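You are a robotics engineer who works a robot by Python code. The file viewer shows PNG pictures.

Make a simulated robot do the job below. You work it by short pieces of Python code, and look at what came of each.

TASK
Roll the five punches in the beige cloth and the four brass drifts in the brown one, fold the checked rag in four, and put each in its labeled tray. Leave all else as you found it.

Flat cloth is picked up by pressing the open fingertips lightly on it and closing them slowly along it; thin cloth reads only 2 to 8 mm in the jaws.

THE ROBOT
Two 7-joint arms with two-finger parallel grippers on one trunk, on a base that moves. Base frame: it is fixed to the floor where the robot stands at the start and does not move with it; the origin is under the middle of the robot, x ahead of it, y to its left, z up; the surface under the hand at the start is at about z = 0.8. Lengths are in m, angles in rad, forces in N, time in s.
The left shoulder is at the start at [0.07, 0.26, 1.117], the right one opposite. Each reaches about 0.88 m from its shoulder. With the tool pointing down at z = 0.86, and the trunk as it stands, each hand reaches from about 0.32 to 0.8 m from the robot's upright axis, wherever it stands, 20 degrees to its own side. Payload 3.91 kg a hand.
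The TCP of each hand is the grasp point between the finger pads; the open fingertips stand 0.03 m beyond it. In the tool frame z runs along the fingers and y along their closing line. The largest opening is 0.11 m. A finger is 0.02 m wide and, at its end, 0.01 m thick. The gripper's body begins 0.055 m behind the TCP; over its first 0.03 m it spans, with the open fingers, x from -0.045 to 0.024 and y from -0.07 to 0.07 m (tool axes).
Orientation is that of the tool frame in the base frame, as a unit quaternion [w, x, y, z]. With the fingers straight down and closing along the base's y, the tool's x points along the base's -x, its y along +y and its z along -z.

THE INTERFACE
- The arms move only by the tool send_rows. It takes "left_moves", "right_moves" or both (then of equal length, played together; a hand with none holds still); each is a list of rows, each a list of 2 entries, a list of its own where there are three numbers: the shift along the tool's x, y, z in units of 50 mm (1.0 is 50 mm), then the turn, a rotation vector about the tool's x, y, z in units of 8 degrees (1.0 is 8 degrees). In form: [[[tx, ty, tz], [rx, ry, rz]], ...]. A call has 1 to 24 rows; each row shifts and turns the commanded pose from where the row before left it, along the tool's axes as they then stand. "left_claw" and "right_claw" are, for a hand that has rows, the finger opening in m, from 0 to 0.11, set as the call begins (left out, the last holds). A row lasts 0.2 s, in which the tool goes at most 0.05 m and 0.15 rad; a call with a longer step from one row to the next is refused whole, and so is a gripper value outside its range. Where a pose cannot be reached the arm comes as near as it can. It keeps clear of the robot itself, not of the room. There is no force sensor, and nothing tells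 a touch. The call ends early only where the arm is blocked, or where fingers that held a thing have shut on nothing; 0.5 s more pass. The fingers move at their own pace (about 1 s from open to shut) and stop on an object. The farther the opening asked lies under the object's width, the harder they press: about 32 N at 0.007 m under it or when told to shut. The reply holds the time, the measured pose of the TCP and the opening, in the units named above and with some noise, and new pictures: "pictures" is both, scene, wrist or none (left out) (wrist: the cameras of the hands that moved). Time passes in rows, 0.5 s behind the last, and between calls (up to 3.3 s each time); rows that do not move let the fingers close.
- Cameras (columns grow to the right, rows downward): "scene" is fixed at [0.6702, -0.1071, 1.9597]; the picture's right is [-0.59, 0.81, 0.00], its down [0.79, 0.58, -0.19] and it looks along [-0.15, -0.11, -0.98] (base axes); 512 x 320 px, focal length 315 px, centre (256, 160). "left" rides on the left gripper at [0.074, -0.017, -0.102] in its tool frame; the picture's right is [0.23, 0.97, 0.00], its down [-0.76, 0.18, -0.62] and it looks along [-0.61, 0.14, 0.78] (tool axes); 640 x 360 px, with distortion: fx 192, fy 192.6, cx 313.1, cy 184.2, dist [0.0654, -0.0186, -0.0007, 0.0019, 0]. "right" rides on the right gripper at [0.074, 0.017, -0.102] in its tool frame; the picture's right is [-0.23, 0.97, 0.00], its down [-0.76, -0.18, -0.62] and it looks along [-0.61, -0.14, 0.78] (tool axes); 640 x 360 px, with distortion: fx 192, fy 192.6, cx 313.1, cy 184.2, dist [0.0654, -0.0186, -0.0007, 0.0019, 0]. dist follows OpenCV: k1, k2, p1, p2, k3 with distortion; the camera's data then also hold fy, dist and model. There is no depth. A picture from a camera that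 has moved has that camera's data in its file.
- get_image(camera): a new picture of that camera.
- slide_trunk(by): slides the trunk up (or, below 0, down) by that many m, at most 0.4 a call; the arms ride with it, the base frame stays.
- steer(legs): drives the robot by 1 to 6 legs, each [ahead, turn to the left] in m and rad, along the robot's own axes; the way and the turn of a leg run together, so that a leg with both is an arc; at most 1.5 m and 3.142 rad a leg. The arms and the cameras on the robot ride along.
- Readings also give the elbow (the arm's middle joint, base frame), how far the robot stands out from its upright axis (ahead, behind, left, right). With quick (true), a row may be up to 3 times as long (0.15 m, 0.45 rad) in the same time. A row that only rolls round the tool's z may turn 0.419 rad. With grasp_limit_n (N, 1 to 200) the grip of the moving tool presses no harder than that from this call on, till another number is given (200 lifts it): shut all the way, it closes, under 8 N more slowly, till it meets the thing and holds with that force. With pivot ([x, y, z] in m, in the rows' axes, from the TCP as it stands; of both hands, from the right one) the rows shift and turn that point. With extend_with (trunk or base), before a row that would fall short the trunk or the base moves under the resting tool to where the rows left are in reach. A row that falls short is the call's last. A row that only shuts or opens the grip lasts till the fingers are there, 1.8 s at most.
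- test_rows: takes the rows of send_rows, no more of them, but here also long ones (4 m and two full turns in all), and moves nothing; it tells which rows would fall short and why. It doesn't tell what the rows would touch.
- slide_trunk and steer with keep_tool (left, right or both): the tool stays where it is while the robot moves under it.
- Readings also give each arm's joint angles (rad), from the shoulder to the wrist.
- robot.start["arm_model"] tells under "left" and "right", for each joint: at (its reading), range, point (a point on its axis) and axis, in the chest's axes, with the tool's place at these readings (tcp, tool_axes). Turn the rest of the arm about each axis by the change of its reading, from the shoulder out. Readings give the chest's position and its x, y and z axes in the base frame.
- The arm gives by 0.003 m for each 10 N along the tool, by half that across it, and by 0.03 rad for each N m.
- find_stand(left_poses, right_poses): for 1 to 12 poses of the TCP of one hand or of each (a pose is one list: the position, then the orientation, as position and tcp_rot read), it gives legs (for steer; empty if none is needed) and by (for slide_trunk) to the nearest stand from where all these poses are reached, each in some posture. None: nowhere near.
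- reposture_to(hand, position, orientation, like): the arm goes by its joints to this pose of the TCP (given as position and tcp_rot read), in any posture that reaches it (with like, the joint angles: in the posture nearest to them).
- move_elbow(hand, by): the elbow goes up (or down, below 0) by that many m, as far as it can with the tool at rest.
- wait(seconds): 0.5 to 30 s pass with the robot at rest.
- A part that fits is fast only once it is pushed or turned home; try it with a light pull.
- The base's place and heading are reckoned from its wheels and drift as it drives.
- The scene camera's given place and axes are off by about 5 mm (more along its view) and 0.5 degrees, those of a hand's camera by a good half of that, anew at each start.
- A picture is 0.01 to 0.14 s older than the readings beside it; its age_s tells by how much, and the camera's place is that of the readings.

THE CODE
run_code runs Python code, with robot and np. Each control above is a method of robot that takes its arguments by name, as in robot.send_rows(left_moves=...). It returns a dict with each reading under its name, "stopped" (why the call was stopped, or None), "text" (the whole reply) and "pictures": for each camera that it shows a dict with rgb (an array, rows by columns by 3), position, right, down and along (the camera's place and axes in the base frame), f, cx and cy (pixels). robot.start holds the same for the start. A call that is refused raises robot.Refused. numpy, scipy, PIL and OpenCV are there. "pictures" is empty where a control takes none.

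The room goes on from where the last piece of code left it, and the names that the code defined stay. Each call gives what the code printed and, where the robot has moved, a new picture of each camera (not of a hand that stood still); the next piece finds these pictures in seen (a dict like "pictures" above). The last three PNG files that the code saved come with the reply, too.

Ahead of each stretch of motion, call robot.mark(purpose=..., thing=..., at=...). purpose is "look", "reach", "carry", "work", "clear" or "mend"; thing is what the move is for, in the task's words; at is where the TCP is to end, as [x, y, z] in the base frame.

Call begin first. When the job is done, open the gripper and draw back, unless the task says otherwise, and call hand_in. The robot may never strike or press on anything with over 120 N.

Request:
begin()

```text
The code runs in /workdir/runs/start0.
t: 0.0
left_position: [0.4425, 0.3931, 0.9994]
left_tcp_rot: [0.0, 0.0, 1.0, 0.0]
left_gripper_width: 0.1098
left_joint angles: [-0.559, 2.368, 0.534, 2.066, -1.073, 0.48, 2.621]
left_elbow: [0.242, 0.513, 1.342]
right_position: [0.375, -0.461, 1.0472]
right_tcp_rot: [0.0, 0.0, 1.0, 0.0]
right_gripper_width: 0.1098
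right_joint angles: [-0.176, 2.285, 0.25, 2.135, -1.161, 0.586, 2.417]
right_elbow: [0.144, -0.541, 1.362]
trunk travel left (down, up): [-0.627, 0.313]
robot x, y, heading: [0.0004, -0.0005, 0.001]
stands out: [0.5, 0.28, 0.6, 0.62]
chest position: [0.0001, 0.0, 1.1174]
chest axes: [[1.0, 0.0, -0.0001], [0.0, 1.0, 0.0], [0.0001, 0.0, 1.0]]
at 0 s; pictures: scene, right, left
```

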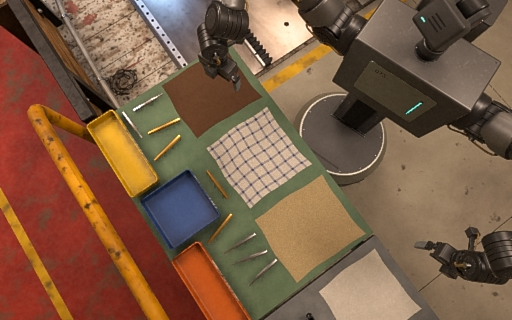

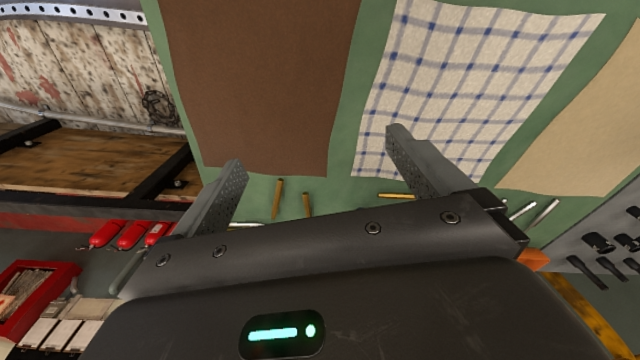

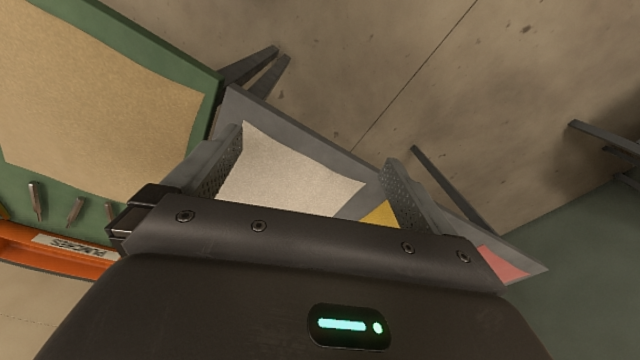

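```python
from PIL import Image
import cv2, json
print(robot.start.keys())
print(robot.start['text'])
P=robot.start['pictures']
for k,v in P.items():
    print(k,{a:b for a,b in v.items() if a!='rgb'})
def save(p,name,scale=3,crop=None):
    im=Image.fromarray(p['rgb'] if isinstance(p,dict) else p)
    if crop: im=im.crop(crop)
    im=im.resize((int(im.width*scale),int(im.height*scale)),Image.LANCZOS)
    im.save(name)
save(P['scene'],'s0.png',3)
save(P['right'],'r0.png',2.5)
save(P['left'],'l0.png',2.5)
print(robot.start['arm_model'])
```

```text
dict_keys(['stopped', 'text', 't', 'left_position', 'left_tcp_rot', 'left_gripper_width', 'left_joint angles', 'left_elbow', 'right_position', 'right_tcp_rot', 'right_gripper_width', 'right_joint angles', 'right_elbow', 'trunk travel left (down, up)', 'robot x, y, heading', 'stands out', 'chest position', 'chest axes', 'pictures', 'arm_model'])
t: 0.0
left_position: [0.4425, 0.3931, 0.9994]
left_tcp_rot: [0.0, 0.0, 1.0, 0.0]
left_gripper_width: 0.1098
left_joint angles: [-0.559, 2.368, 0.534, 2.066, -1.073, 0.48, 2.621]
left_elbow: [0.242, 0.513, 1.342]
right_position: [0.375, -0.461, 1.0472]
right_tcp_rot: [0.0, 0.0, 1.0, 0.0]
right_gripper_width: 0.1098
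right_joint angles: [-0.176, 2.285, 0.25, 2.135, -1.161, 0.586, 2.417]
right_elbow: [0.144, -0.541, 1.362]
trunk travel left (down, up): [-0.627, 0.313]
robot x, y, heading: [0.0004, -0.0005, 0.001]
stands out: [0.5, 0.28, 0.6, 0.62]
chest position: [0.0001, 0.0, 1.1174]
chest axes: [[1.0, 0.0, -0.0001], [0.0, 1.0, 0.0], [0.0001, 0.0, 1.0]]
scene {'position': array([ 0.6702, -0.1071,  1.9597]), 'right': array([-0.5925,  0.8055,  0.    ]), 'down': array([ 0.7912,  0.582 , -0.1878]), 'along': array([-0.1513, -0.1113, -0.9822]), 'f': 315.4, 'cx': 256.0, 'cy': 160.0, 'age_s': 0.051}
right {'position': array([ 0.3018, -0.4443,  1.1489]), 'right': array([0.2278, 0.9737, 0.001 ]), 'down': array([ 0.7624, -0.179 ,  0.6219]), 'along': array([ 0.6057, -0.141 , -0.7831]), 'f': 192.0, 'cx': 313.1, 'cy': 184.2, 'fy': 192.6, 'dist': array([ 0.0654, -0.0186, -0.0007,  0.0019,  0.    ]), 'model': 'radial', 'age_s': 0.023}
left {'position': array([0.3692, 0.3761, 1.1022]), 'right': array([-2.265e-01,  9.740e-01,  8.000e-04]), 'down': array([0.7627, 0.1769, 0.6222]), 'along': array([ 0.6058,  0.1415, -0.7829]), 'f': 192.0, 'cx': 313.1, 'cy': 184.2, 'fy': 192.6, 'dist': array([ 0.0654, -0.0186, -0.0007,  0.0019,  0.    ]), 'model': 'radial', 'age_s': 0.024}
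{'left': {'at': [-0.55798, 2.36789, 0.53477, 2.06612, -1.0732, 0.47962, 2.62061], 'range': [[-1.15192, 2.96706], [-0.40143, 2.56563], [-2.56563, 2.56563], [0.03491, 2.51327], [-1.46608, 1.46608], [-2.00713, 2.00713], [-3.00197, 3.00197]], 'point': [[0.0699, 0.1878, 0.0001], [0.0699, 0.2602, 0.0001], [0.1128, 0.3395, 0.069], [0.2416, 0.5133, 0.2249], [0.4113, 0.3755, 0.141], [0.4423, 0.3933, 0.0722], [0.4423, 0.3932, 0.0172]], 'axis': [[0.0, -1.0, 0.0], [0.8484, 0.0, -0.5294], [-0.3787, -0.6988, -0.6068], [0.1141, 0.6154, -0.7799], [-0.7697, -0.4416, -0.461], [-0.4975, 0.8675, -0.0003], [0.0002, 0.0005, 1.0]], 'slides': [False, False, False, False, False, False, False], 'tcp': [0.4422, 0.3932, -0.1178], 'tool_axes': [[-1.0, 0.0003, 0.0002], [0.0003, 1.0, -0.0005], [-0.0002, -0.0005, -1.0]]}, 'right': {'at': [-0.17645, 2.28533, 0.25011, 2.13401, -1.16012, 0.58643, 2.41746], 'range': [[-1.15192, 2.96706], [-0.40143, 2.56563], [-2.56563, 2.56563], [0.03491, 2.51327], [-1.46608, 1.46608], [-2.00713, 2.00713], [-3.00197, 3.00197]], 'point': [[0.0699, -0.1878, 0.0001], [0.0699, -0.2601, 0.0001], [0.0829, -0.3459, 0.0733], [0.144, -0.5409, 0.2447], [0.3427, -0.4326, 0.1846], [0.3748, -0.461, 0.12], [0.3748, -0.461, 0.065]], 'axis': [[0.0, -1.0, 0.0], [-0.9845, 0.0, 0.1754], [0.115, -0.7553, 0.6452], [-0.1153, 0.635, 0.7639], [0.624, -0.552, 0.553], [0.6625, 0.749, 0.0001], [-0.0002, 0.0003, -1.0]], 'slides': [False, False, False, False, False, False, False], 'tcp': [0.3747, -0.4609, -0.07], 'tool_axes': [[-1.0, 0.0001, 0.0002], [0.0001, 1.0, 0.0003], [-0.0002, 0.0003, -1.0]]}}
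at 0 s; pictures: s0.png, r0.png, l0.png
```

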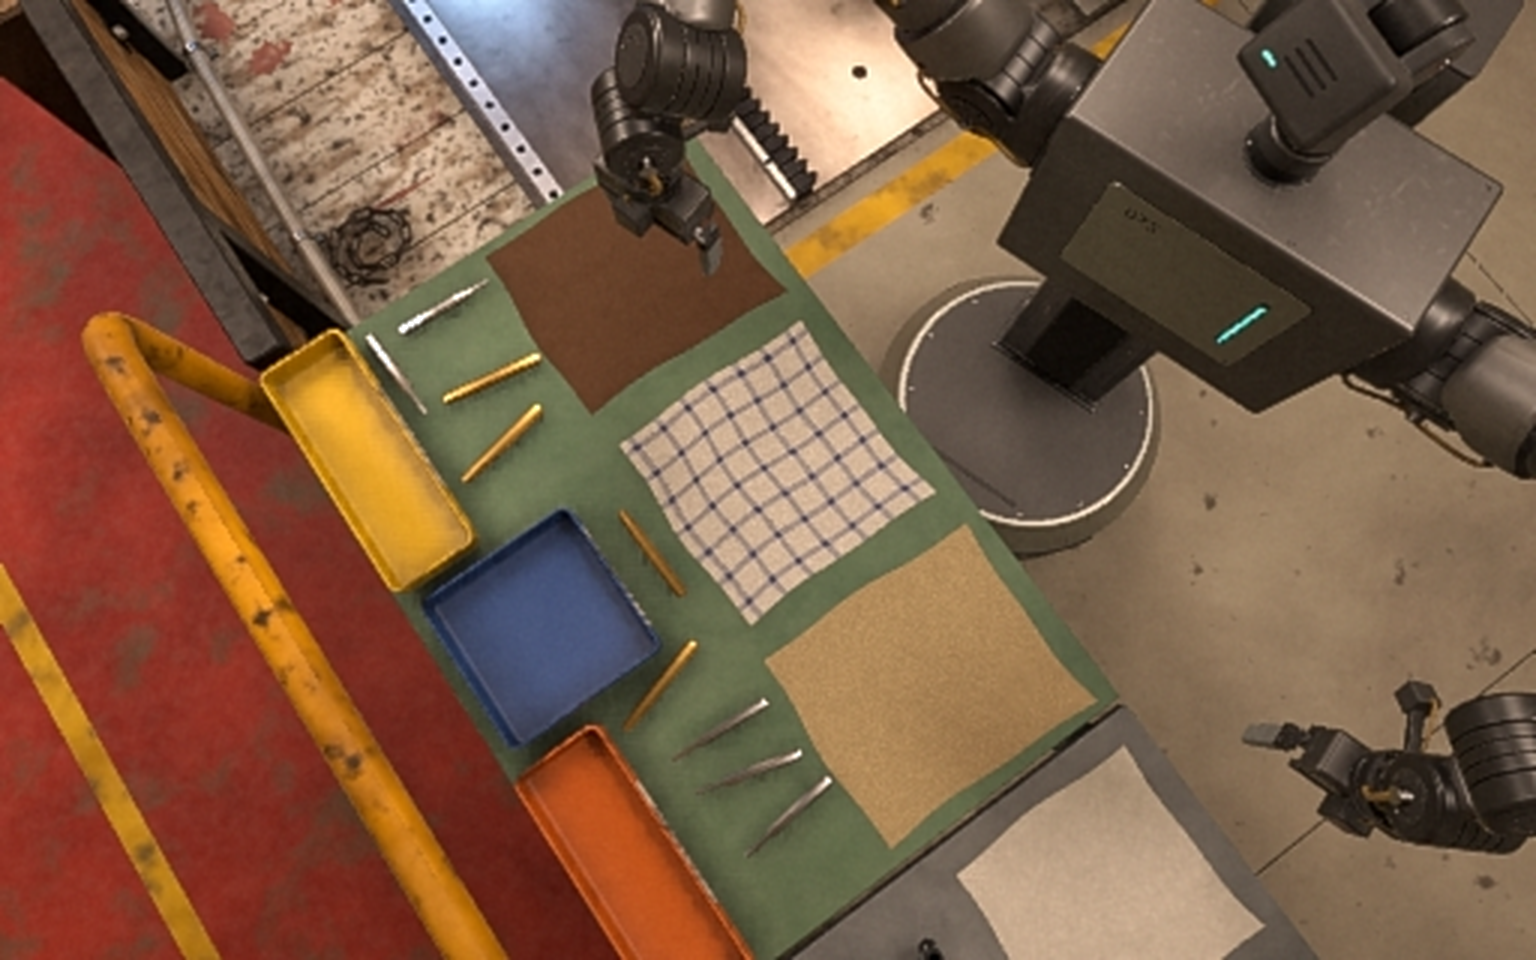

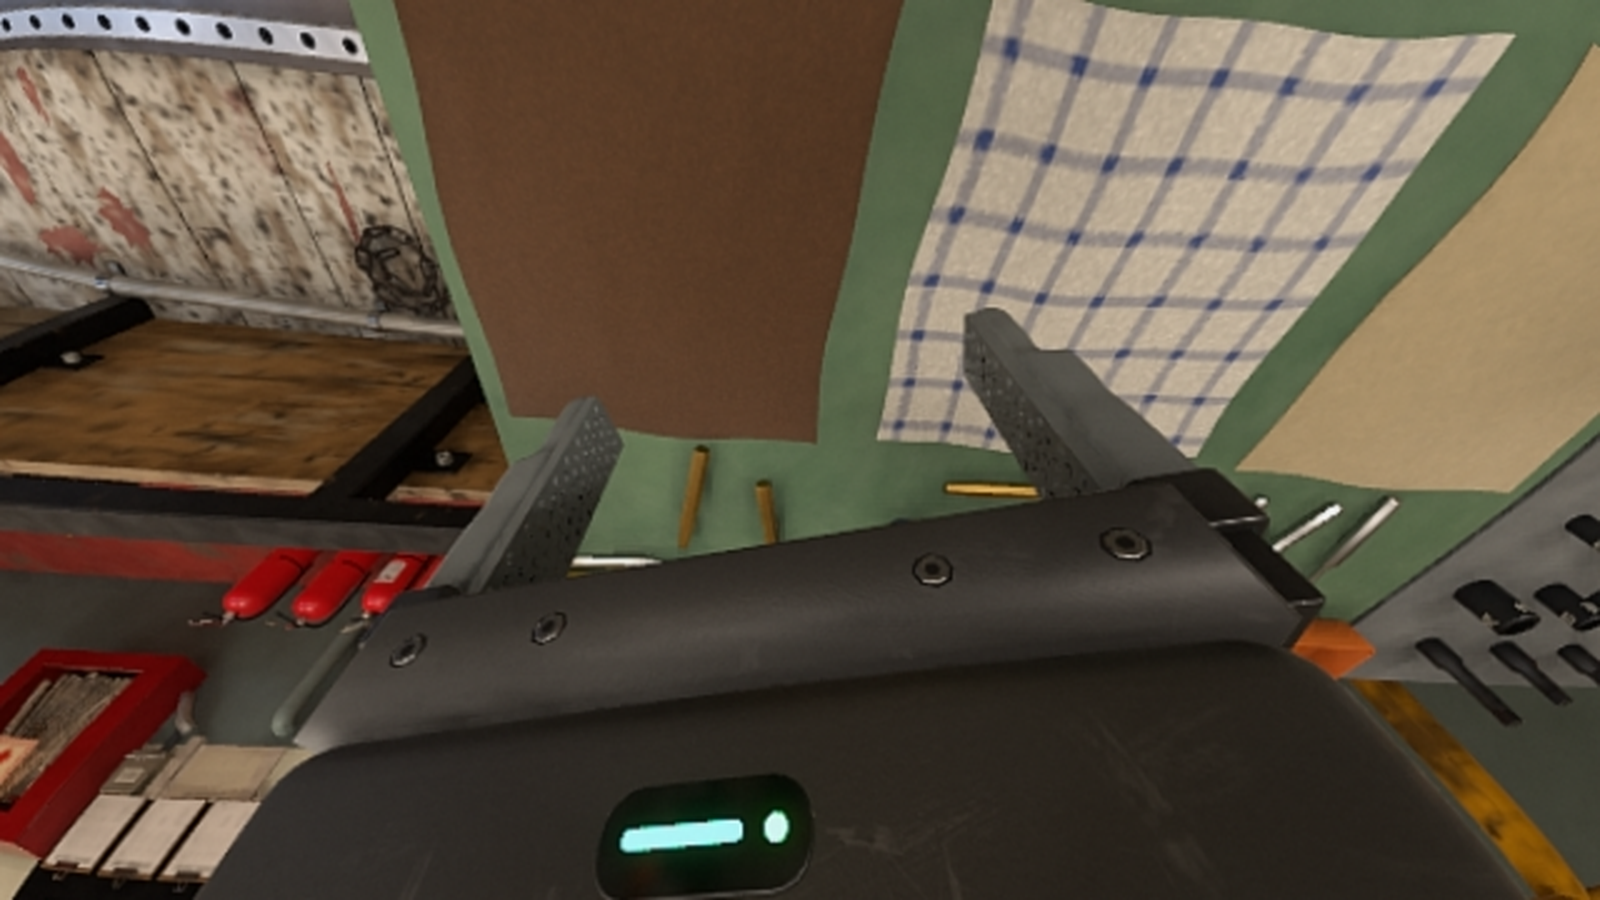

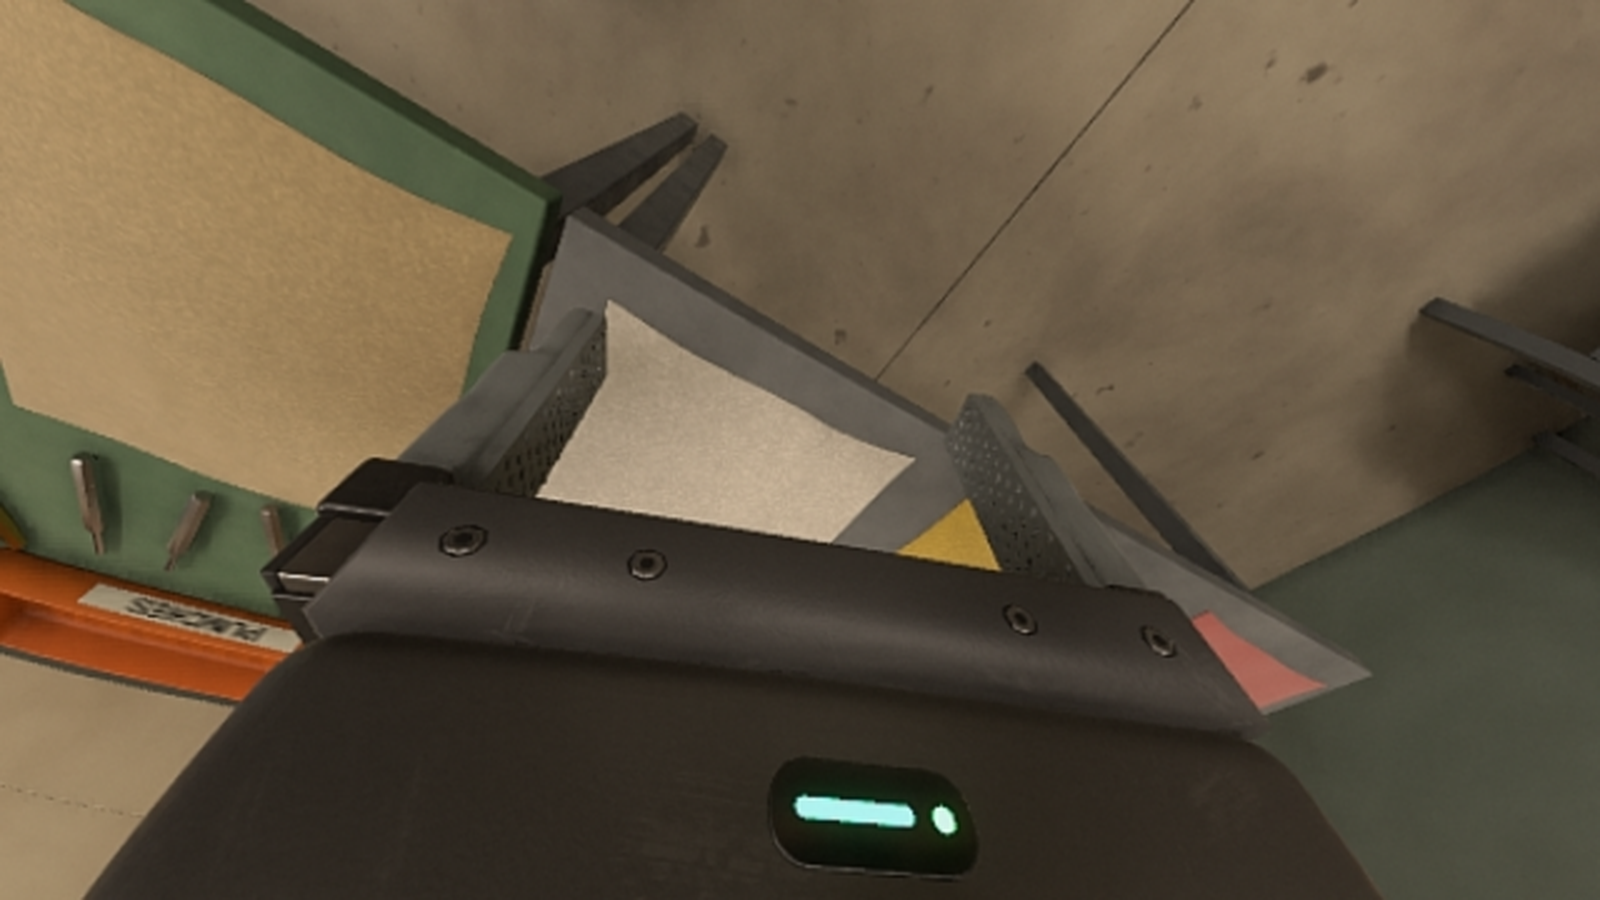

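```python
from scipy.spatial.transform import Rotation as Rot
from PIL import ImageDraw
def ray(p,u,v):
    if 'dist' in p:
        K=np.array([[p['f'],0,p['cx']],[0,p['fy'],p['cy']],[0,0,1]])
        x,y=cv2.undistortPointsIter(np.array([[[u,v]]],float),K,np.array(p['dist']),None,None,(3,100,1e-9))[0,0]
    else:
        x=(u-p['cx'])/p['f']; y=(v-p['cy'])/p['f']
    d=np.array(p['along'])+x*np.array(p['right'])+y*np.array(p['down'])
    return np.array(p['position']),d/np.linalg.norm(d)
def onz(p,u,v,z=0.8):
    o,d=ray(p,u,v); return o+d*(z-o[2])/d[2]
def proj(p,X):
    X=np.asarray(X,float)-p['position']
    z=X@p['along']; x=X@p['right']/z; y=X@p['down']/z
    if 'dist' in p:
        k1,k2,p1,p2,k3=p['dist']; r2=x*x+y*y
        rad=1+k1*r2+k2*r2*r2+k3*r2**3
        xd=x*rad+2*p1*x*y+p2*(r2+2*x*x); yd=y*rad+p1*(r2+2*y*y)+2*p2*x*y
        u=p['f']*xd+p['cx']; v=p['fy']*yd+p['cy']
        bad=(z<=0.01)|(r2>4.2)
        u=np.where(bad,-1e4,u); v=np.where(bad,-1e4,v)
        return np.stack([u,v],-1)
    return np.stack([p['f']*x+p['cx'],p['f']*y+p['cy']],-1)
def tri(obs):
    A=np.zeros((3,3));b=np.zeros(3);rs=[]
    for p,u,v in obs:
        o,d=ray(p,u,v); M=np.eye(3)-np.outer(d,d); A+=M;b+=M@o;rs.append((o,M))
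    X=np.linalg.solve(A,b)
    return X,[np.linalg.norm(M@(X-o)) for o,M in rs]
def top(p,name,xr=(0.25,1.0),yr=(-0.75,0.45),z=0.8,res=0.001,grid=0.05,marks=None):
    # image: up = +x, left = +y
    xs=np.arange(xr[1],xr[0],-res); ys=np.arange(yr[1],yr[0],-res)
    X,Y=np.meshgrid(xs,ys,indexing='ij')
    uv=proj(p,np.stack([X,Y,np.full_like(X,z)],-1)).astype(np.float32)
    im=cv2.remap(p['rgb'],uv[...,0],uv[...,1],cv2.INTER_CUBIC)
    I=Image.fromarray(im); D=ImageDraw.Draw(I,'RGBA')
    if grid:
        for x in np.arange(np.ceil(xr[0]/grid)*grid,xr[1],grid):
            r=(xr[1]-x)/res; D.line([(0,r),(I.width,r)],fill=(255,255,255,50)); D.text((2,r),f'{x:.2f}',fill=(255,255,0,255))
        for y in np.arange(np.ceil(yr[0]/grid)*grid,yr[1],grid):
            c=(yr[1]-y)/res; D.line([(c,0),(c,I.height)],fill=(255,255,255,50)); D.text((c+2,2),f'{y:.2f}',fill=(255,255,0,255))
    if marks is not None:
        for m in marks:
            c=(yr[1]-m[1])/res; r=(xr[1]-m[0])/res; D.ellipse([c-3,r-3,c+3,r+3],outline=(255,0,0,255))
    if name: I.save(name)
    return im
S,R,L=P['scene'],P['right'],P['left']
def s3(u,v): return (S,(u+.5)/3-.5,(v+.5)/3-.5)
def h25(p,u,v): return (p,(u+.5)/2.5-.5,(v+.5)/2.5-.5)
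print(tri([s3(593,413),h25(R,817,442)]))
print(tri([s3(487,258),h25(R,509,416)]))
print(tri([s3(620,446),h25(R,878,438)]))
print(tri([s3(936,491),h25(R,1514,35)]))
print(tri([s3(765,661),h25(R,1236,468),h25(L,13,404)]))
print(tri([s3(1098,703),h25(L,513,235)]))
print(tri([s3(891,849),h25(R,1510,491)]))
print(tri([s3(1124,745),h25(L,608,299)]))
top(S,'t0.png',xr=(0.15,1.05),yr=(-0.8,0.6))
top(R,'t1.png',xr=(0.15,1.05),yr=(-0.8,0.6))
top(L,'t2.png',xr=(0.15,1.05),yr=(-0.8,0.6))
```

```text
(array([ 0.55372656, -0.47067229,  0.80341277]), [np.float64(0.0019286493430343463), np.float64(0.0019286493430343697)])
(array([ 0.46946052, -0.71437274,  0.80380332]), [np.float64(0.004932899303710923), np.float64(0.004932899303711088)])
(array([ 0.56662609, -0.41782932,  0.79728176]), [np.float64(0.001269069995879331), np.float64(0.001269069995879299)])
(array([ 0.37902524, -0.06367755,  0.80012067]), [np.float64(0.0004724989797339418), np.float64(0.000472498979733911)])
(array([ 0.67391335, -0.11153507,  0.79985527]), [np.float64(0.001758799767173657), np.float64(0.0011809162604500723), np.float64(0.002410364132243509)])
(array([0.47695483, 0.23965441, 0.7971937 ]), [np.float64(0.0015179264660028203), np.float64(0.0015179264660027893)])
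(array([0.75827234, 0.13331231, 0.80020826]), [np.float64(0.00019240454118230602), np.float64(0.00019240454118222487)])
(array([0.50050612, 0.29162759, 0.79796853]), [np.float64(0.002767859784687849), np.float64(0.0027678597846878)])
at 0 s; pictures: t0.png, t1.png, t2.png
```

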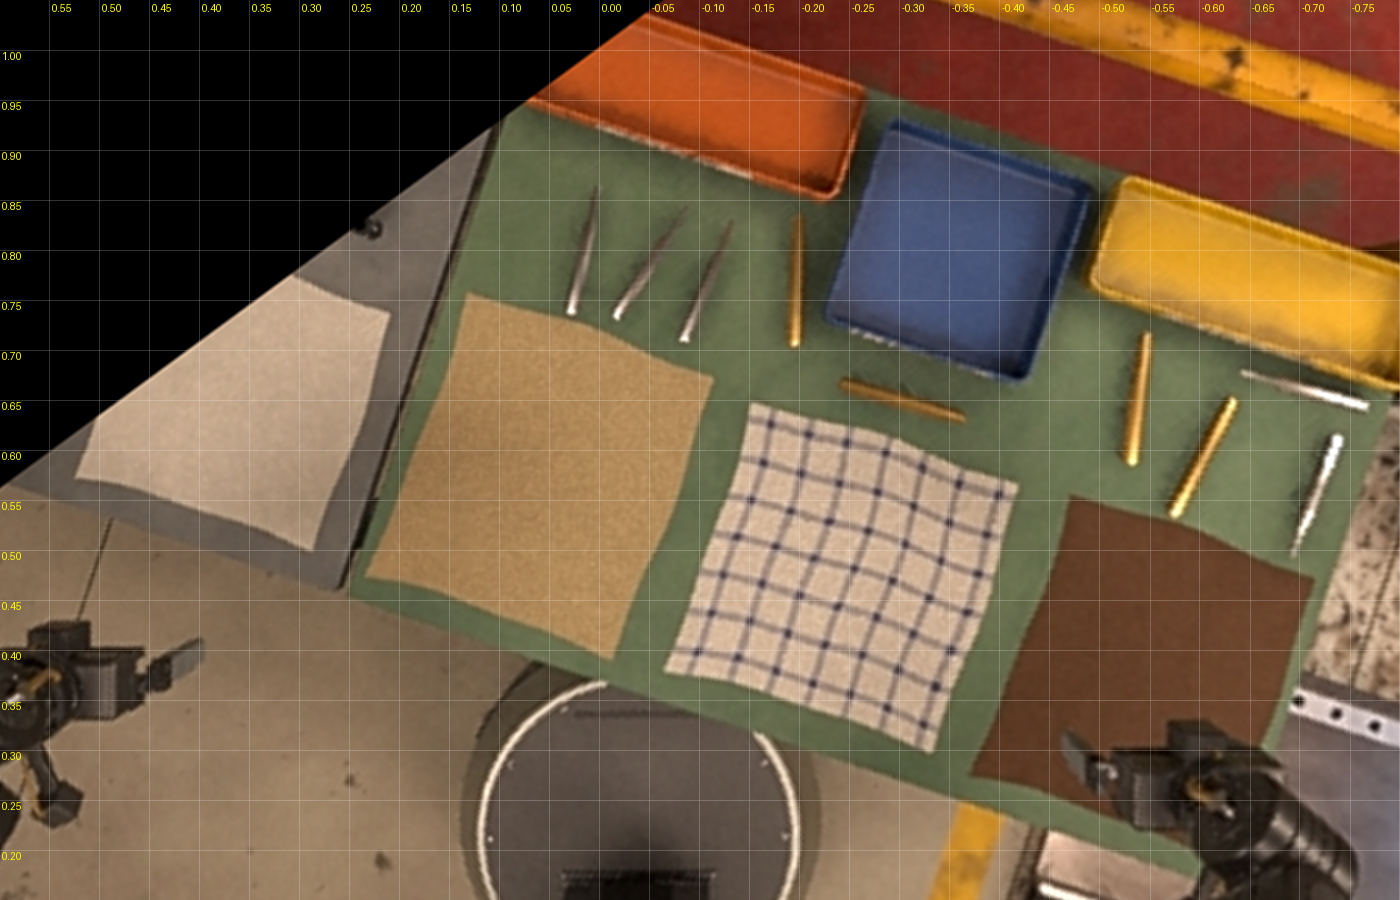

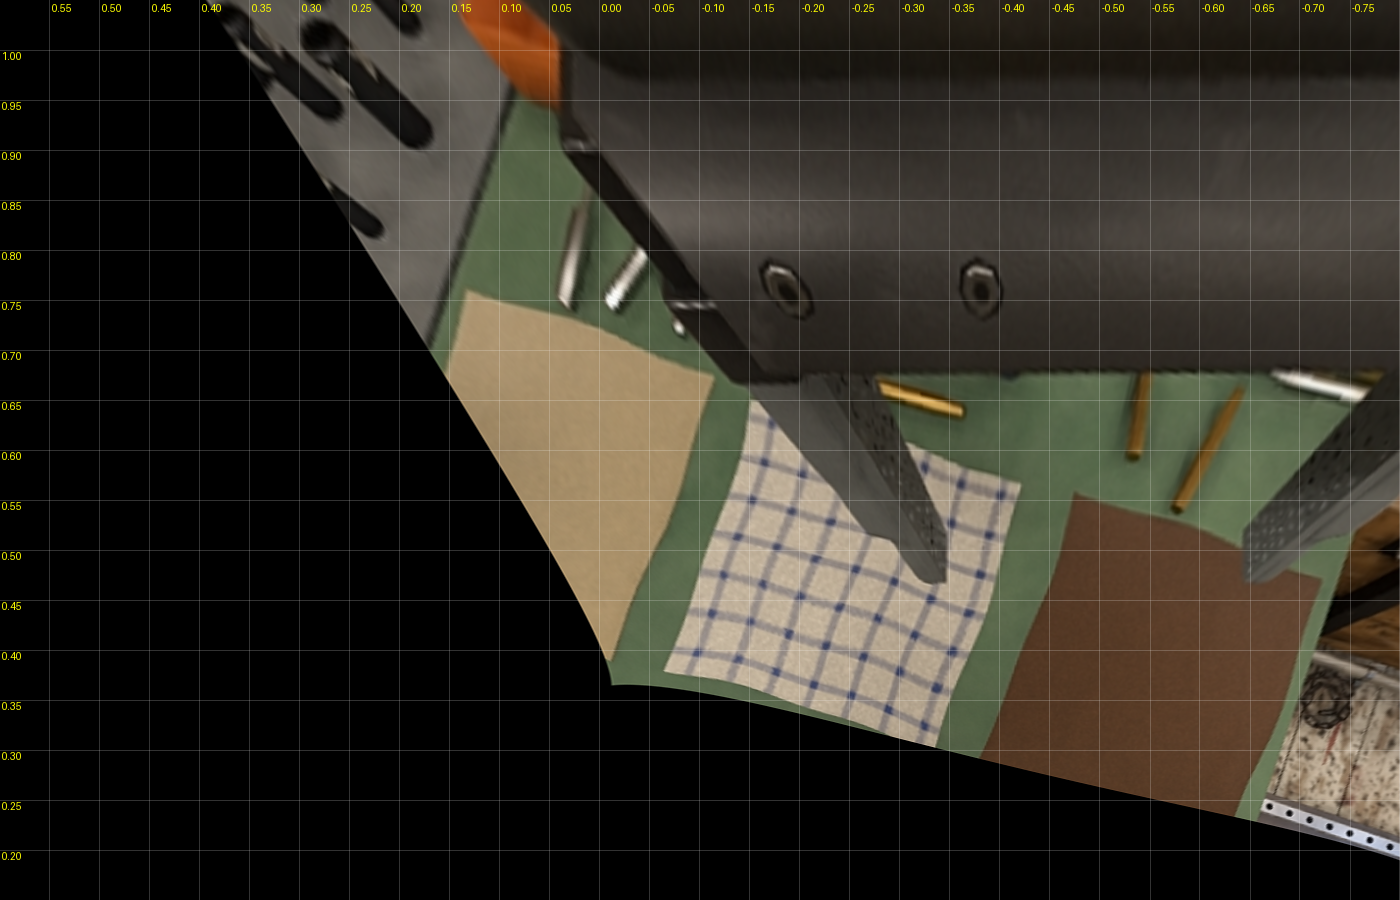

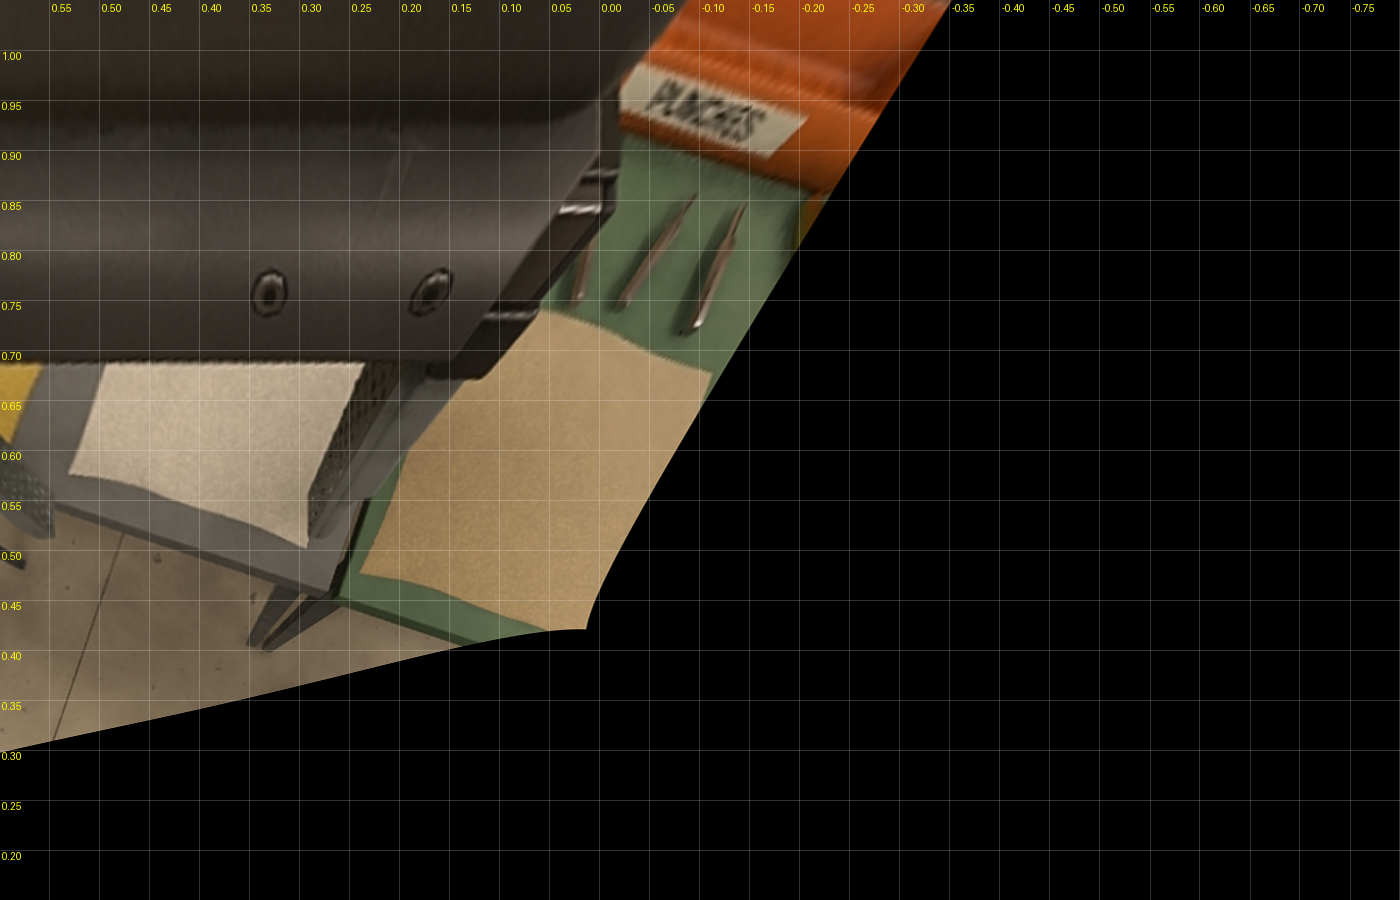

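```python
def grab(cam,n=1):
    ps=[robot.get_image(camera=cam)['pictures'][cam] for _ in range(n)]
    p=dict(ps[-1]); p['rgb']=np.mean([q['rgb'].astype(float) for q in ps],0).round().astype(np.uint8)
    for k in ('position','right','down','along'):
        p[k]=np.mean([q[k] for q in ps],0)
    return p
r=robot.get_image(camera='scene'); print(r.keys()); print(r['text'])
S=grab('scene',6)
TH=np.radians(-18.0)
RB=Rot.from_euler('z',TH).as_matrix()   # bench -> base
def B(u,v,z=0.8): return RB@np.array([u,v,z])
def toB(X): return RB.T@np.asarray(X)
def topB(p,name,ur=(0.3,1.05),vr=(-0.65,0.45),z=0.8,res=0.001,grid=0.05,marks=None):
    us=np.arange(ur[1],ur[0],-res); vs=np.arange(vr[1],vr[0],-res)
    U,V=np.meshgrid(us,vs,indexing='ij')
    uv=proj(p,np.stack([U,V,np.full_like(U,z)],-1)@RB.T).astype(np.float32)
    im=cv2.remap(p['rgb'],uv[...,0],uv[...,1],cv2.INTER_CUBIC)
    I=Image.fromarray(im); D=ImageDraw.Draw(I,'RGBA')
    if grid:
        for x in np.arange(np.ceil(ur[0]/grid)*grid,ur[1],grid):
            r=(ur[1]-x)/res; D.line([(0,r),(I.width,r)],fill=(255,255,255,50)); D.text((2,r),f'{x:.2f}',fill=(255,255,0,255))
        for y in np.arange(np.ceil(vr[0]/grid)*grid,vr[1],grid):
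            c=(vr[1]-y)/res; D.line([(c,0),(c,I.height)],fill=(255,255,255,50)); D.text((c+2,2),f'{y:.2f}',fill=(255,255,0,255))
    if marks is not None:
        for m in marks:
            c=(vr[1]-m[1])/res; r=(ur[1]-m[0])/res; D.ellipse([c-3,r-3,c+3,r+3],outline=(255,0,0,255))
    if name: I.save(name)
    return I
topB(S,'t0.png',res=0.0007,z=0.805)
save(S,'s1.png',7,crop=(80,70,300,300))
```

```text
dict_keys(['stopped', 'text', 'taken', 'pictures'])
taken
at 0 s; pictures: t0.png, s1.png
```

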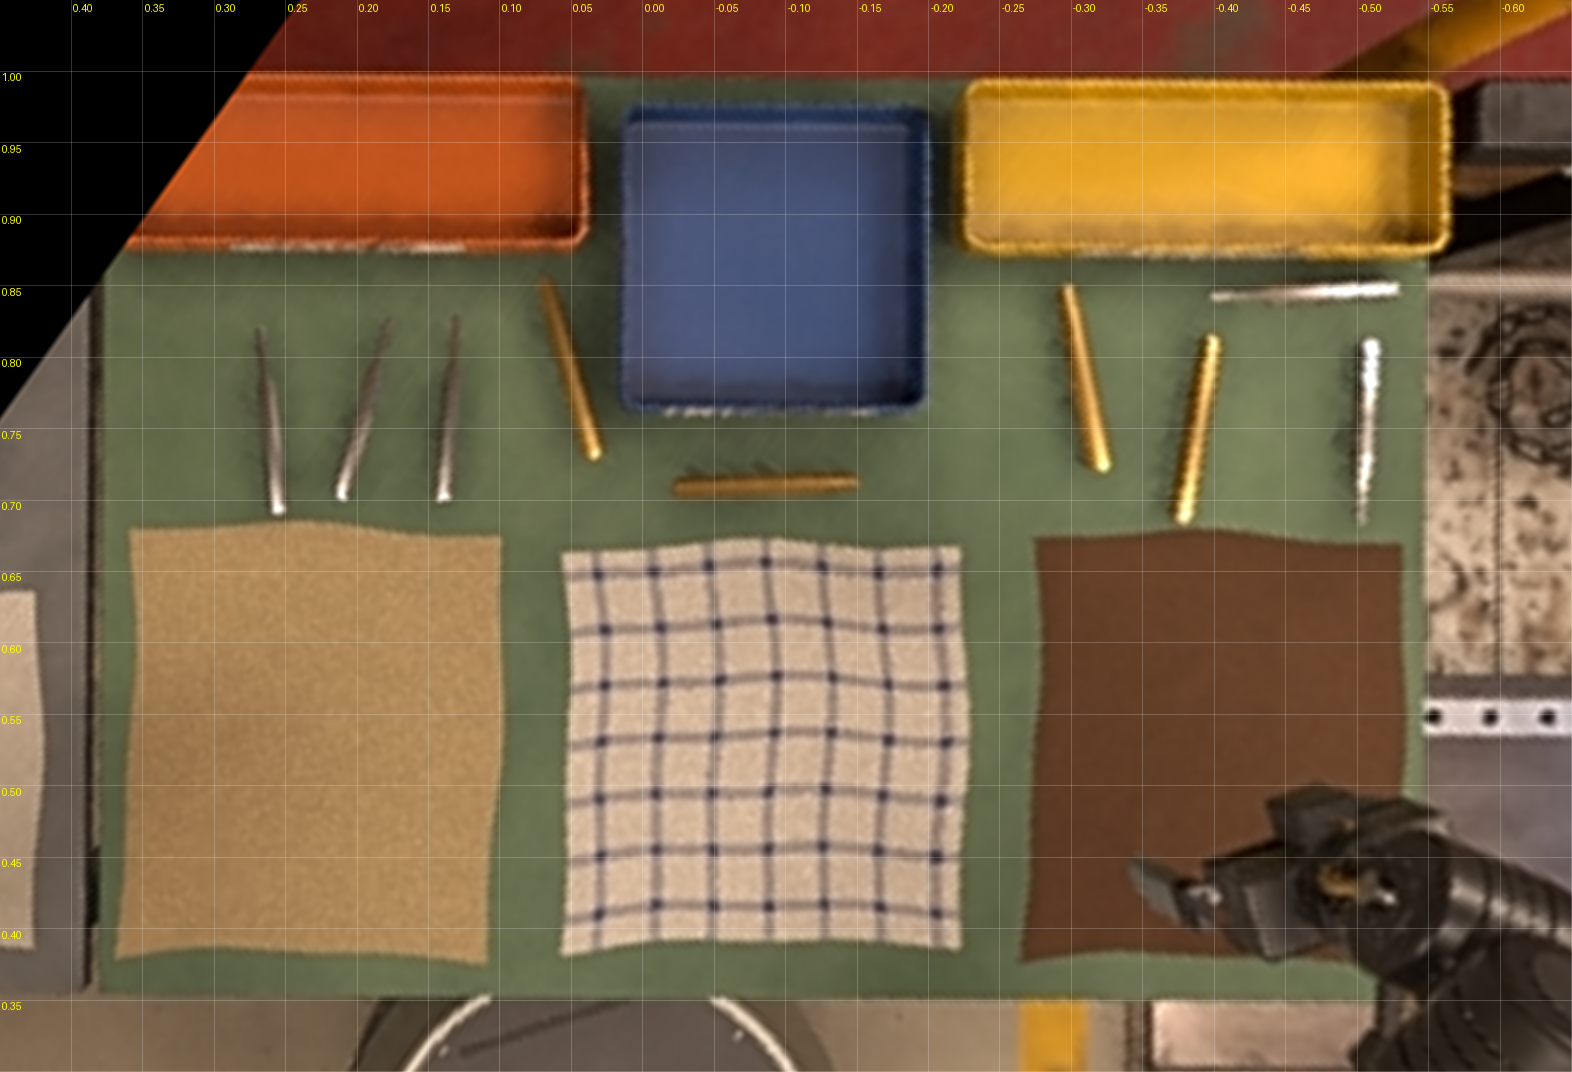

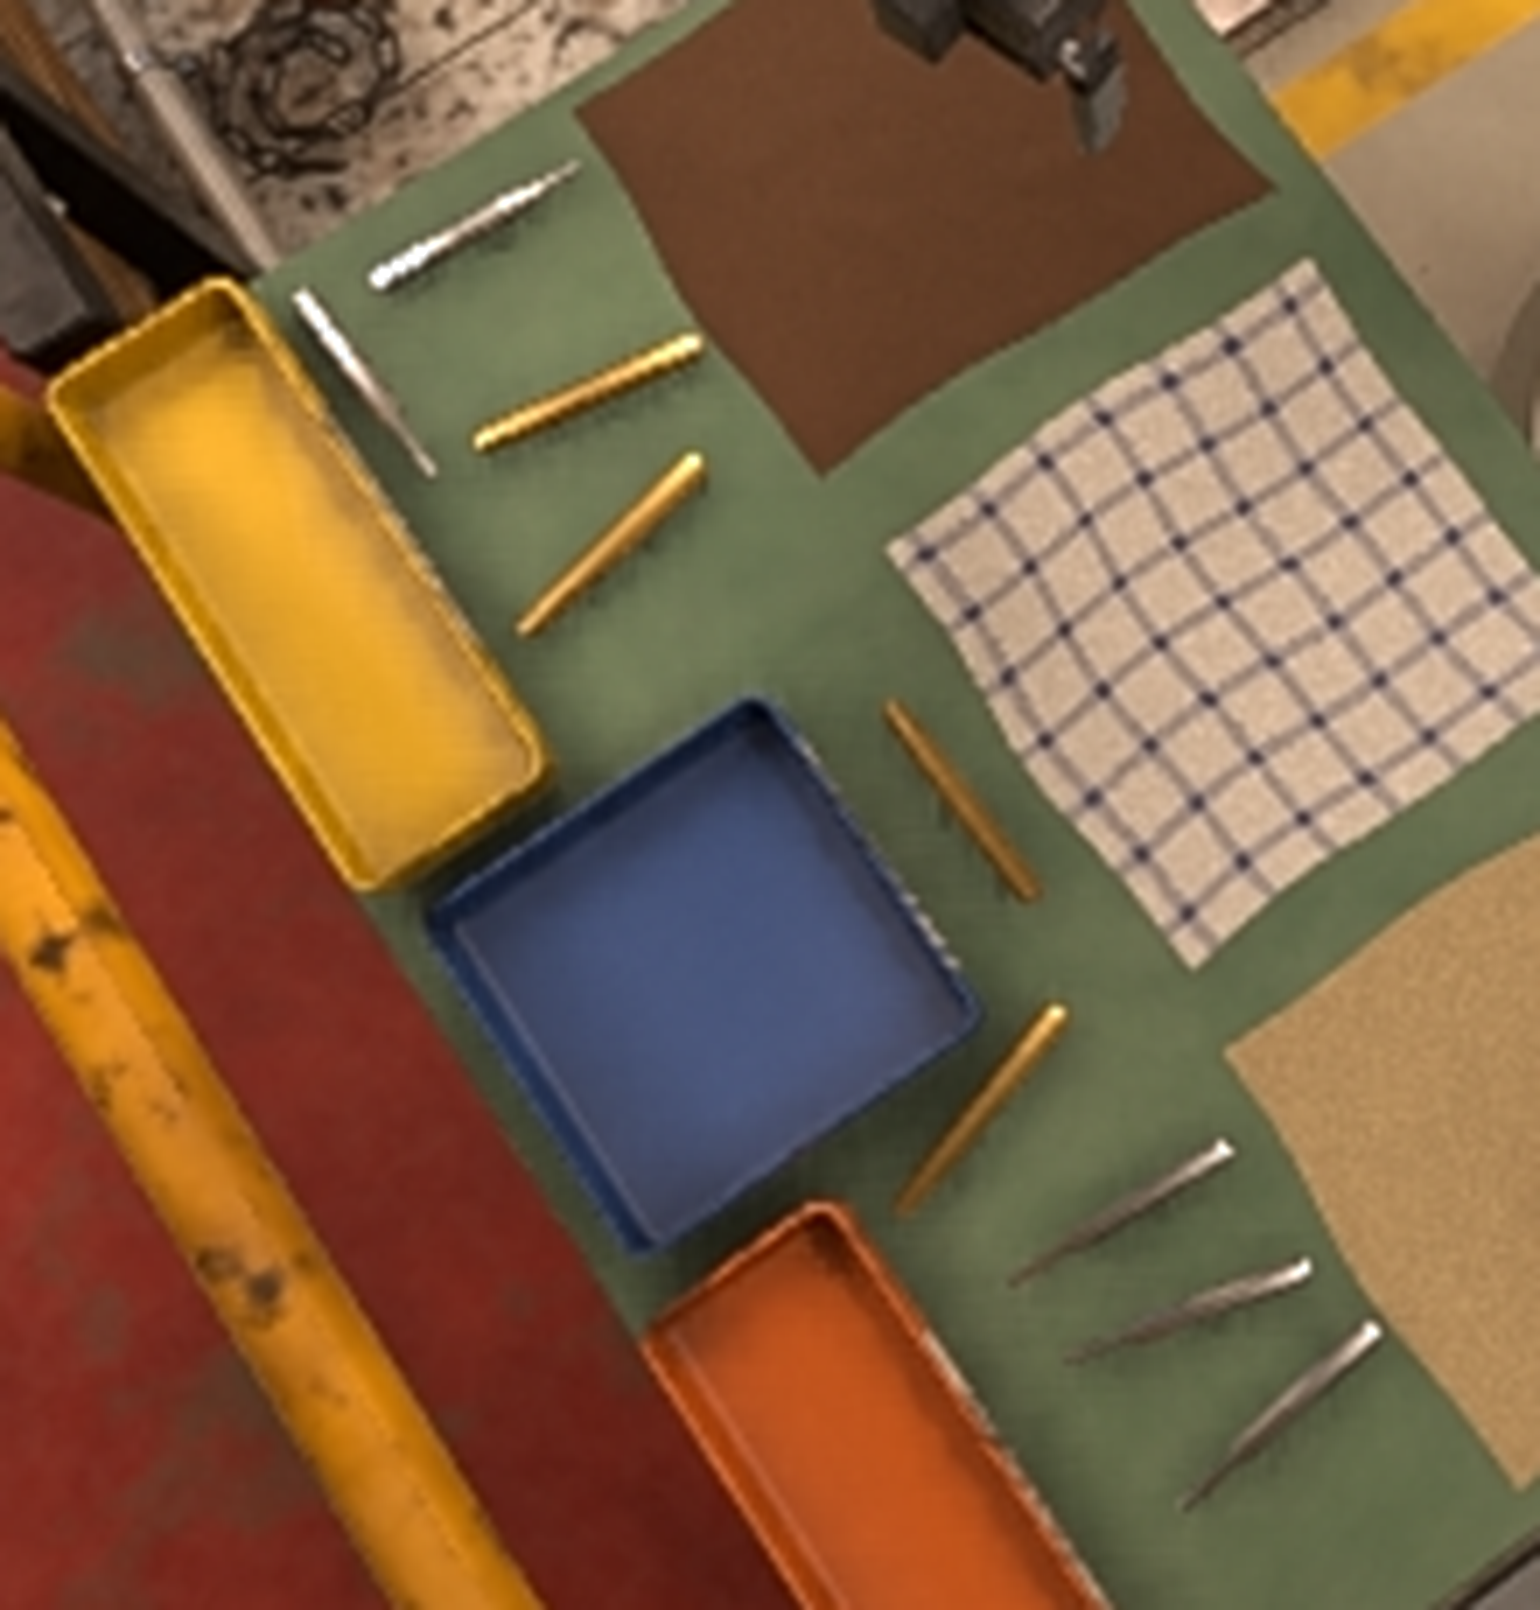

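```python
from scipy.optimize import least_squares
AM=robot.start['arm_model']
def rodr(a,t):
    K=np.array([[0,-a[2],a[1]],[a[2],0,-a[0]],[-a[1],a[0],0]]); return np.eye(3)+np.sin(t)*K+(1-np.cos(t))*K@K
_AM={h:dict(at=np.array(m['at']),pt=np.array(m['point']),ax=np.array([np.array(a)/np.linalg.norm(a) for a in m['axis']]),tcp=np.array(m['tcp']),R=np.array(m['tool_axes']).T,rng=np.array(m['range'])) for h,m in AM.items()}
def fk(h,q,full=False):
    m=_AM[h]; Rm=np.eye(3); t=np.zeros(3); pts=[];axs=[]
    for i in range(7):
        pts.append(Rm@m['pt'][i]+t); axs.append(Rm@m['ax'][i])
        Ri=rodr(m['ax'][i],q[i]-m['at'][i]); t=t+Rm@(m['pt'][i]-Ri@m['pt'][i]); Rm=Rm@Ri
    p=Rm@m['tcp']+t; Rt=Rm@m['R']
    return (p,Rt,np.array(pts),np.array(axs)) if full else (p,Rt)
def ik(h,p,Rt,q0,it=120,cen=0.05):
    m=_AM[h]; lo,hi=m['rng'][:,0]+0.03,m['rng'][:,1]-0.03; q=np.clip(np.array(q0,float),lo,hi)
    for k in range(it):
        pp,RR,pts,axs=fk(h,q,True)
        e=np.r_[p-pp,0.3*Rot.from_matrix(Rt@RR.T).as_rotvec()]
        J=np.vstack([np.cross(axs,pp-pts).T,0.3*axs.T])
        s=(2*q-lo-hi)/(hi-lo); g=-cen*s**5 if k<it-25 else np.zeros(7)
        act=np.ones(7,bool)
        for _ in range(3):
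            Ja=J*act; Jp=Ja.T@np.linalg.inv(Ja@Ja.T+1e-4*np.eye(6))
            dq=(Jp@e+(np.eye(7)-Jp@Ja)@g)*act
            bad=((q<=lo+1e-6)&(dq<0))|((q>=hi-1e-6)&(dq>0))
            if not bad.any(): break
            act&=~bad
        n=np.abs(dq).max()
        if n>0.2: dq*=0.2/n
        q=np.clip(q+dq,lo,hi)
    pp,RR=fk(h,q); return q,np.linalg.norm(pp-p),np.linalg.norm(Rot.from_matrix(Rt@RR.T).as_rotvec())
R0=np.diag([-1.,1,-1])
def ori(yaw=0,lean=0,side=0):
    # bench frame. yaw deg about z; lean: + = body toward +u (rotation about +v); side: + = body toward -v (rotation about +u)
    return Rot.from_euler('x',side,degrees=True).as_matrix()@Rot.from_euler('y',lean,degrees=True).as_matrix()@Rot.from_euler('z',yaw,degrees=True).as_matrix()@R0
def chk(h,poses,stand=(0,0,0),cz=1.117,q0=None,show=True):
    q=_AM[h]['at'] if q0 is None else q0; Rs=Rot.from_euler('z',stand[2],degrees=True).as_matrix(); out=[]
    for (p,o) in poses:
        pc=Rs.T@(np.array(p)-np.array([stand[0],stand[1],cz])); Rc=Rs.T@ori(*o)
        q,ep,er=ik(h,pc,Rc,q)
        out.append((ep,er))
        if show: print(h,p,o,np.round(q,2),'ERR %.3f %.3f'%(ep,er) if ep>0.002 or er>0.01 else 'ok', 'elb',np.round(fk(h,q,True)[2][3]+[0,0,cz],2))
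    return out
print(fk('left',_AM['left']['at']))
for yaw in (90,-90):
    print('yaw',yaw)
    chk('left',[((0.74,0.26,0.83),(0,0,0))]+[((u,0.235,0.82),(yaw,l,0)) for u,l in [(0.47,0),(0.40,0),(0.47,-50),(0.5,50),(0.62,-50),(0.66,50)]],stand=(0.05,0,0))
    chk('right',[((0.76,-0.5,0.83),(0,0,0))]+[((u,-0.405,0.82),(yaw,l,0)) for u,l in [(0.845,0),(0.47,0),(0.40,0),(0.47,-50),(0.5,50),(0.62,-50),(0.66,50)]]+[((0.47,0.235,0.83),(yaw,0,0))],stand=(0.05,0,0))
```

```text
(array([ 0.4422,  0.3932, -0.1178]), array([[-1.e+00,  3.e-04, -2.e-04],
       [ 3.e-04,  1.e+00, -5.e-04],
       [ 2.e-04, -5.e-04, -1.e+00]]))
yaw 90
left (0.74, 0.26, 0.83) (0, 0, 0) [-1.12  2.54  0.76  1.6  -0.78  0.28  2.59] ERR 0.107 0.235 elb [0.37 0.46 1.24]
left (0.47, 0.235, 0.82) (90, 0, 0) [-1.12  2.54  0.5   1.14 -1.44  1.14  2.97] ERR 0.250 0.653 elb [0.37 0.46 1.23]
left (0.4, 0.235, 0.82) (90, 0, 0) [-1.12  2.54  0.54  1.26 -1.44  1.09  2.97] ERR 0.251 0.743 elb [0.37 0.46 1.23]
left (0.47, 0.235, 0.82) (90, -50, 0) [-1.12  2.33 -0.06  2.48  0.92 -0.95  2.97] ERR 0.114 0.197 elb [0.32 0.54 1.2 ]
left (0.5, 0.235, 0.82) (90, 50, 0) [-1.12  2.54 -0.67  2.48  0.64 -0.29  2.97] ERR 0.266 1.227 elb [0.35 0.49 1.23]
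left (0.62, 0.235, 0.82) (90, -50, 0) [-1.12  2.54 -0.01  2.48  1.12 -1.13  2.97] ERR 0.126 0.222 elb [0.36 0.48 1.22]
left (0.66, 0.235, 0.82) (90, 50, 0) [-1.12  2.54 -0.44  2.48  0.73 -0.62  2.97] ERR 0.297 1.464 elb [0.36 0.49 1.22]
right (0.76, -0.5, 0.83) (0, 0, 0) [-1.12  2.54  0.34  1.2  -0.57  0.57  2.32] ERR 0.077 0.166 elb [ 0.37 -0.47  1.23]
right (0.845, -0.405, 0.82) (90, 0, 0) [-1.12  2.54  0.53  1.29 -0.6   0.43  0.82] ERR 0.142 0.289 elb [ 0.37 -0.46  1.23]
right (0.47, -0.405, 0.82) (90, 0, 0) [-0.95  2.33  0.39  2.11 -0.78  0.04  1.06] ok elb [ 0.3  -0.53  1.25]
right (0.4, -0.405, 0.82) (90, 0, 0) [-0.86  2.24  0.29  2.34 -0.79 -0.11  1.11] ok elb [ 0.27 -0.55  1.25]
right (0.47, -0.405, 0.82) (90, -50, 0) [-1.12  1.91  0.04  2.43  0.6  -0.91 -0.14] ok elb [ 0.2  -0.62  1.14]
right (0.5, -0.405, 0.82) (90, 50, 0) [-1.12  2.54  0.45  1.66 -1.18  0.87  0.73] ERR 0.065 0.201 elb [ 0.37 -0.46  1.23]
right (0.62, -0.405, 0.82) (90, -50, 0) [-1.12  2.31  0.24  2.02  0.11 -0.73  0.64] ok elb [ 0.32 -0.54  1.2 ]
right (0.66, -0.405, 0.82) (90, 50, 0) [-1.12  2.54  0.53  1.44 -1.15  0.86  0.68] ERR 0.139 0.436 elb [ 0.37 -0.46  1.23]
right (0.47, 0.235, 0.83) (90, 0, 0) [-1.12  2.54  1.24  2.44 -0.73 -0.06  1.84] ERR 0.347 0.574 elb [ 0.37 -0.45  1.25]
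yaw -90
left (0.74, 0.26, 0.83) (0, 0, 0) [-1.12  2.54  0.76  1.6  -0.78  0.28  2.59] ERR 0.107 0.235 elb [0.37 0.46 1.24]
left (0.47, 0.235, 0.82) (-90, 0, 0) [-1.12  2.54  0.79  2.25 -0.89 -0.02  1.49] ERR 0.026 0.060 elb [0.37 0.46 1.24]
left (0.4, 0.235, 0.82) (-90, 0, 0) [-1.12  2.54  0.78  2.47 -0.9  -0.14  1.66] ERR 0.024 0.056 elb [0.37 0.46 1.24]
left (0.47, 0.235, 0.82) (-90, -50, 0) [-1.12  2.54  0.35  2.48 -0.19 -1.15  1.07] ERR 0.062 0.099 elb [0.37 0.47 1.23]
left (0.5, 0.235, 0.82) (-90, 50, 0) [-1.12  2.54  0.71  1.9  -0.98  0.85  1.24] ERR 0.099 0.286 elb [0.37 0.46 1.24]
left (0.62, 0.235, 0.82) (-90, -50, 0) [-1.12  2.54  0.5   2.19 -0.3  -0.86  1.08] ERR 0.052 0.096 elb [0.37 0.46 1.23]
left (0.66, 0.235, 0.82) (-90, 50, 0) [-1.12  2.54  0.71  1.71 -0.86  0.84  1.23] ERR 0.162 0.510 elb [0.37 0.46 1.24]
right (0.76, -0.5, 0.83) (0, 0, 0) [-1.12  2.54  0.34  1.2  -0.57  0.57  2.32] ERR 0.077 0.166 elb [ 0.37 -0.47  1.23]
right (0.845, -0.405, 0.82) (-90, 0, 0) [-1.12  2.54  0.9   0.92 -1.36  0.53  2.97] ERR 0.234 0.458 elb [ 0.37 -0.46  1.24]
right (0.47, -0.405, 0.82) (-90, 0, 0) [-1.12  2.11  0.82  1.34 -1.44  0.59  2.97] ERR 0.155 0.484 elb [ 0.27 -0.57  1.19]
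right (0.4, -0.405, 0.82) (-90, 0, 0) [-0.29  1.11  0.32  1.93 -1.44 -0.22  2.97] ERR 0.135 0.477 elb [ 0.05 -0.6   0.96]
right (0.47, -0.405, 0.82) (-90, -50, 0) [-0.13  0.43  0.61  2.39 -1.44 -0.83  2.97] ERR 0.019 0.069 elb [ 0.05 -0.44  0.78]
right (0.5, -0.405, 0.82) (-90, 50, 0) [ 1.58  0.51 -2.54  0.94 -1.44  0.93  2.97] ERR 0.080 0.469 elb [ 0.41 -0.43  1.09]
right (0.62, -0.405, 0.82) (-90, -50, 0) [ 0.33  0.49  0.27  1.96 -1.42 -1.01  2.97] ok elb [ 0.2  -0.44  0.81]
right (0.66, -0.405, 0.82) (-90, 50, 0) [ 1.28  0.19 -0.2   0.06  0.17 -1.98  1.16] ERR 0.026 0.236 elb [ 0.44 -0.33  1.04]
right (0.47, 0.235, 0.83) (-90, 0, 0) [ 1.29 -0.37  0.05  0.06  1.44 -1.98  0.46] ERR 0.311 0.601 elb [ 0.42 -0.12  1.05]
at 0 s; pictures: none, as the robot has not moved
```

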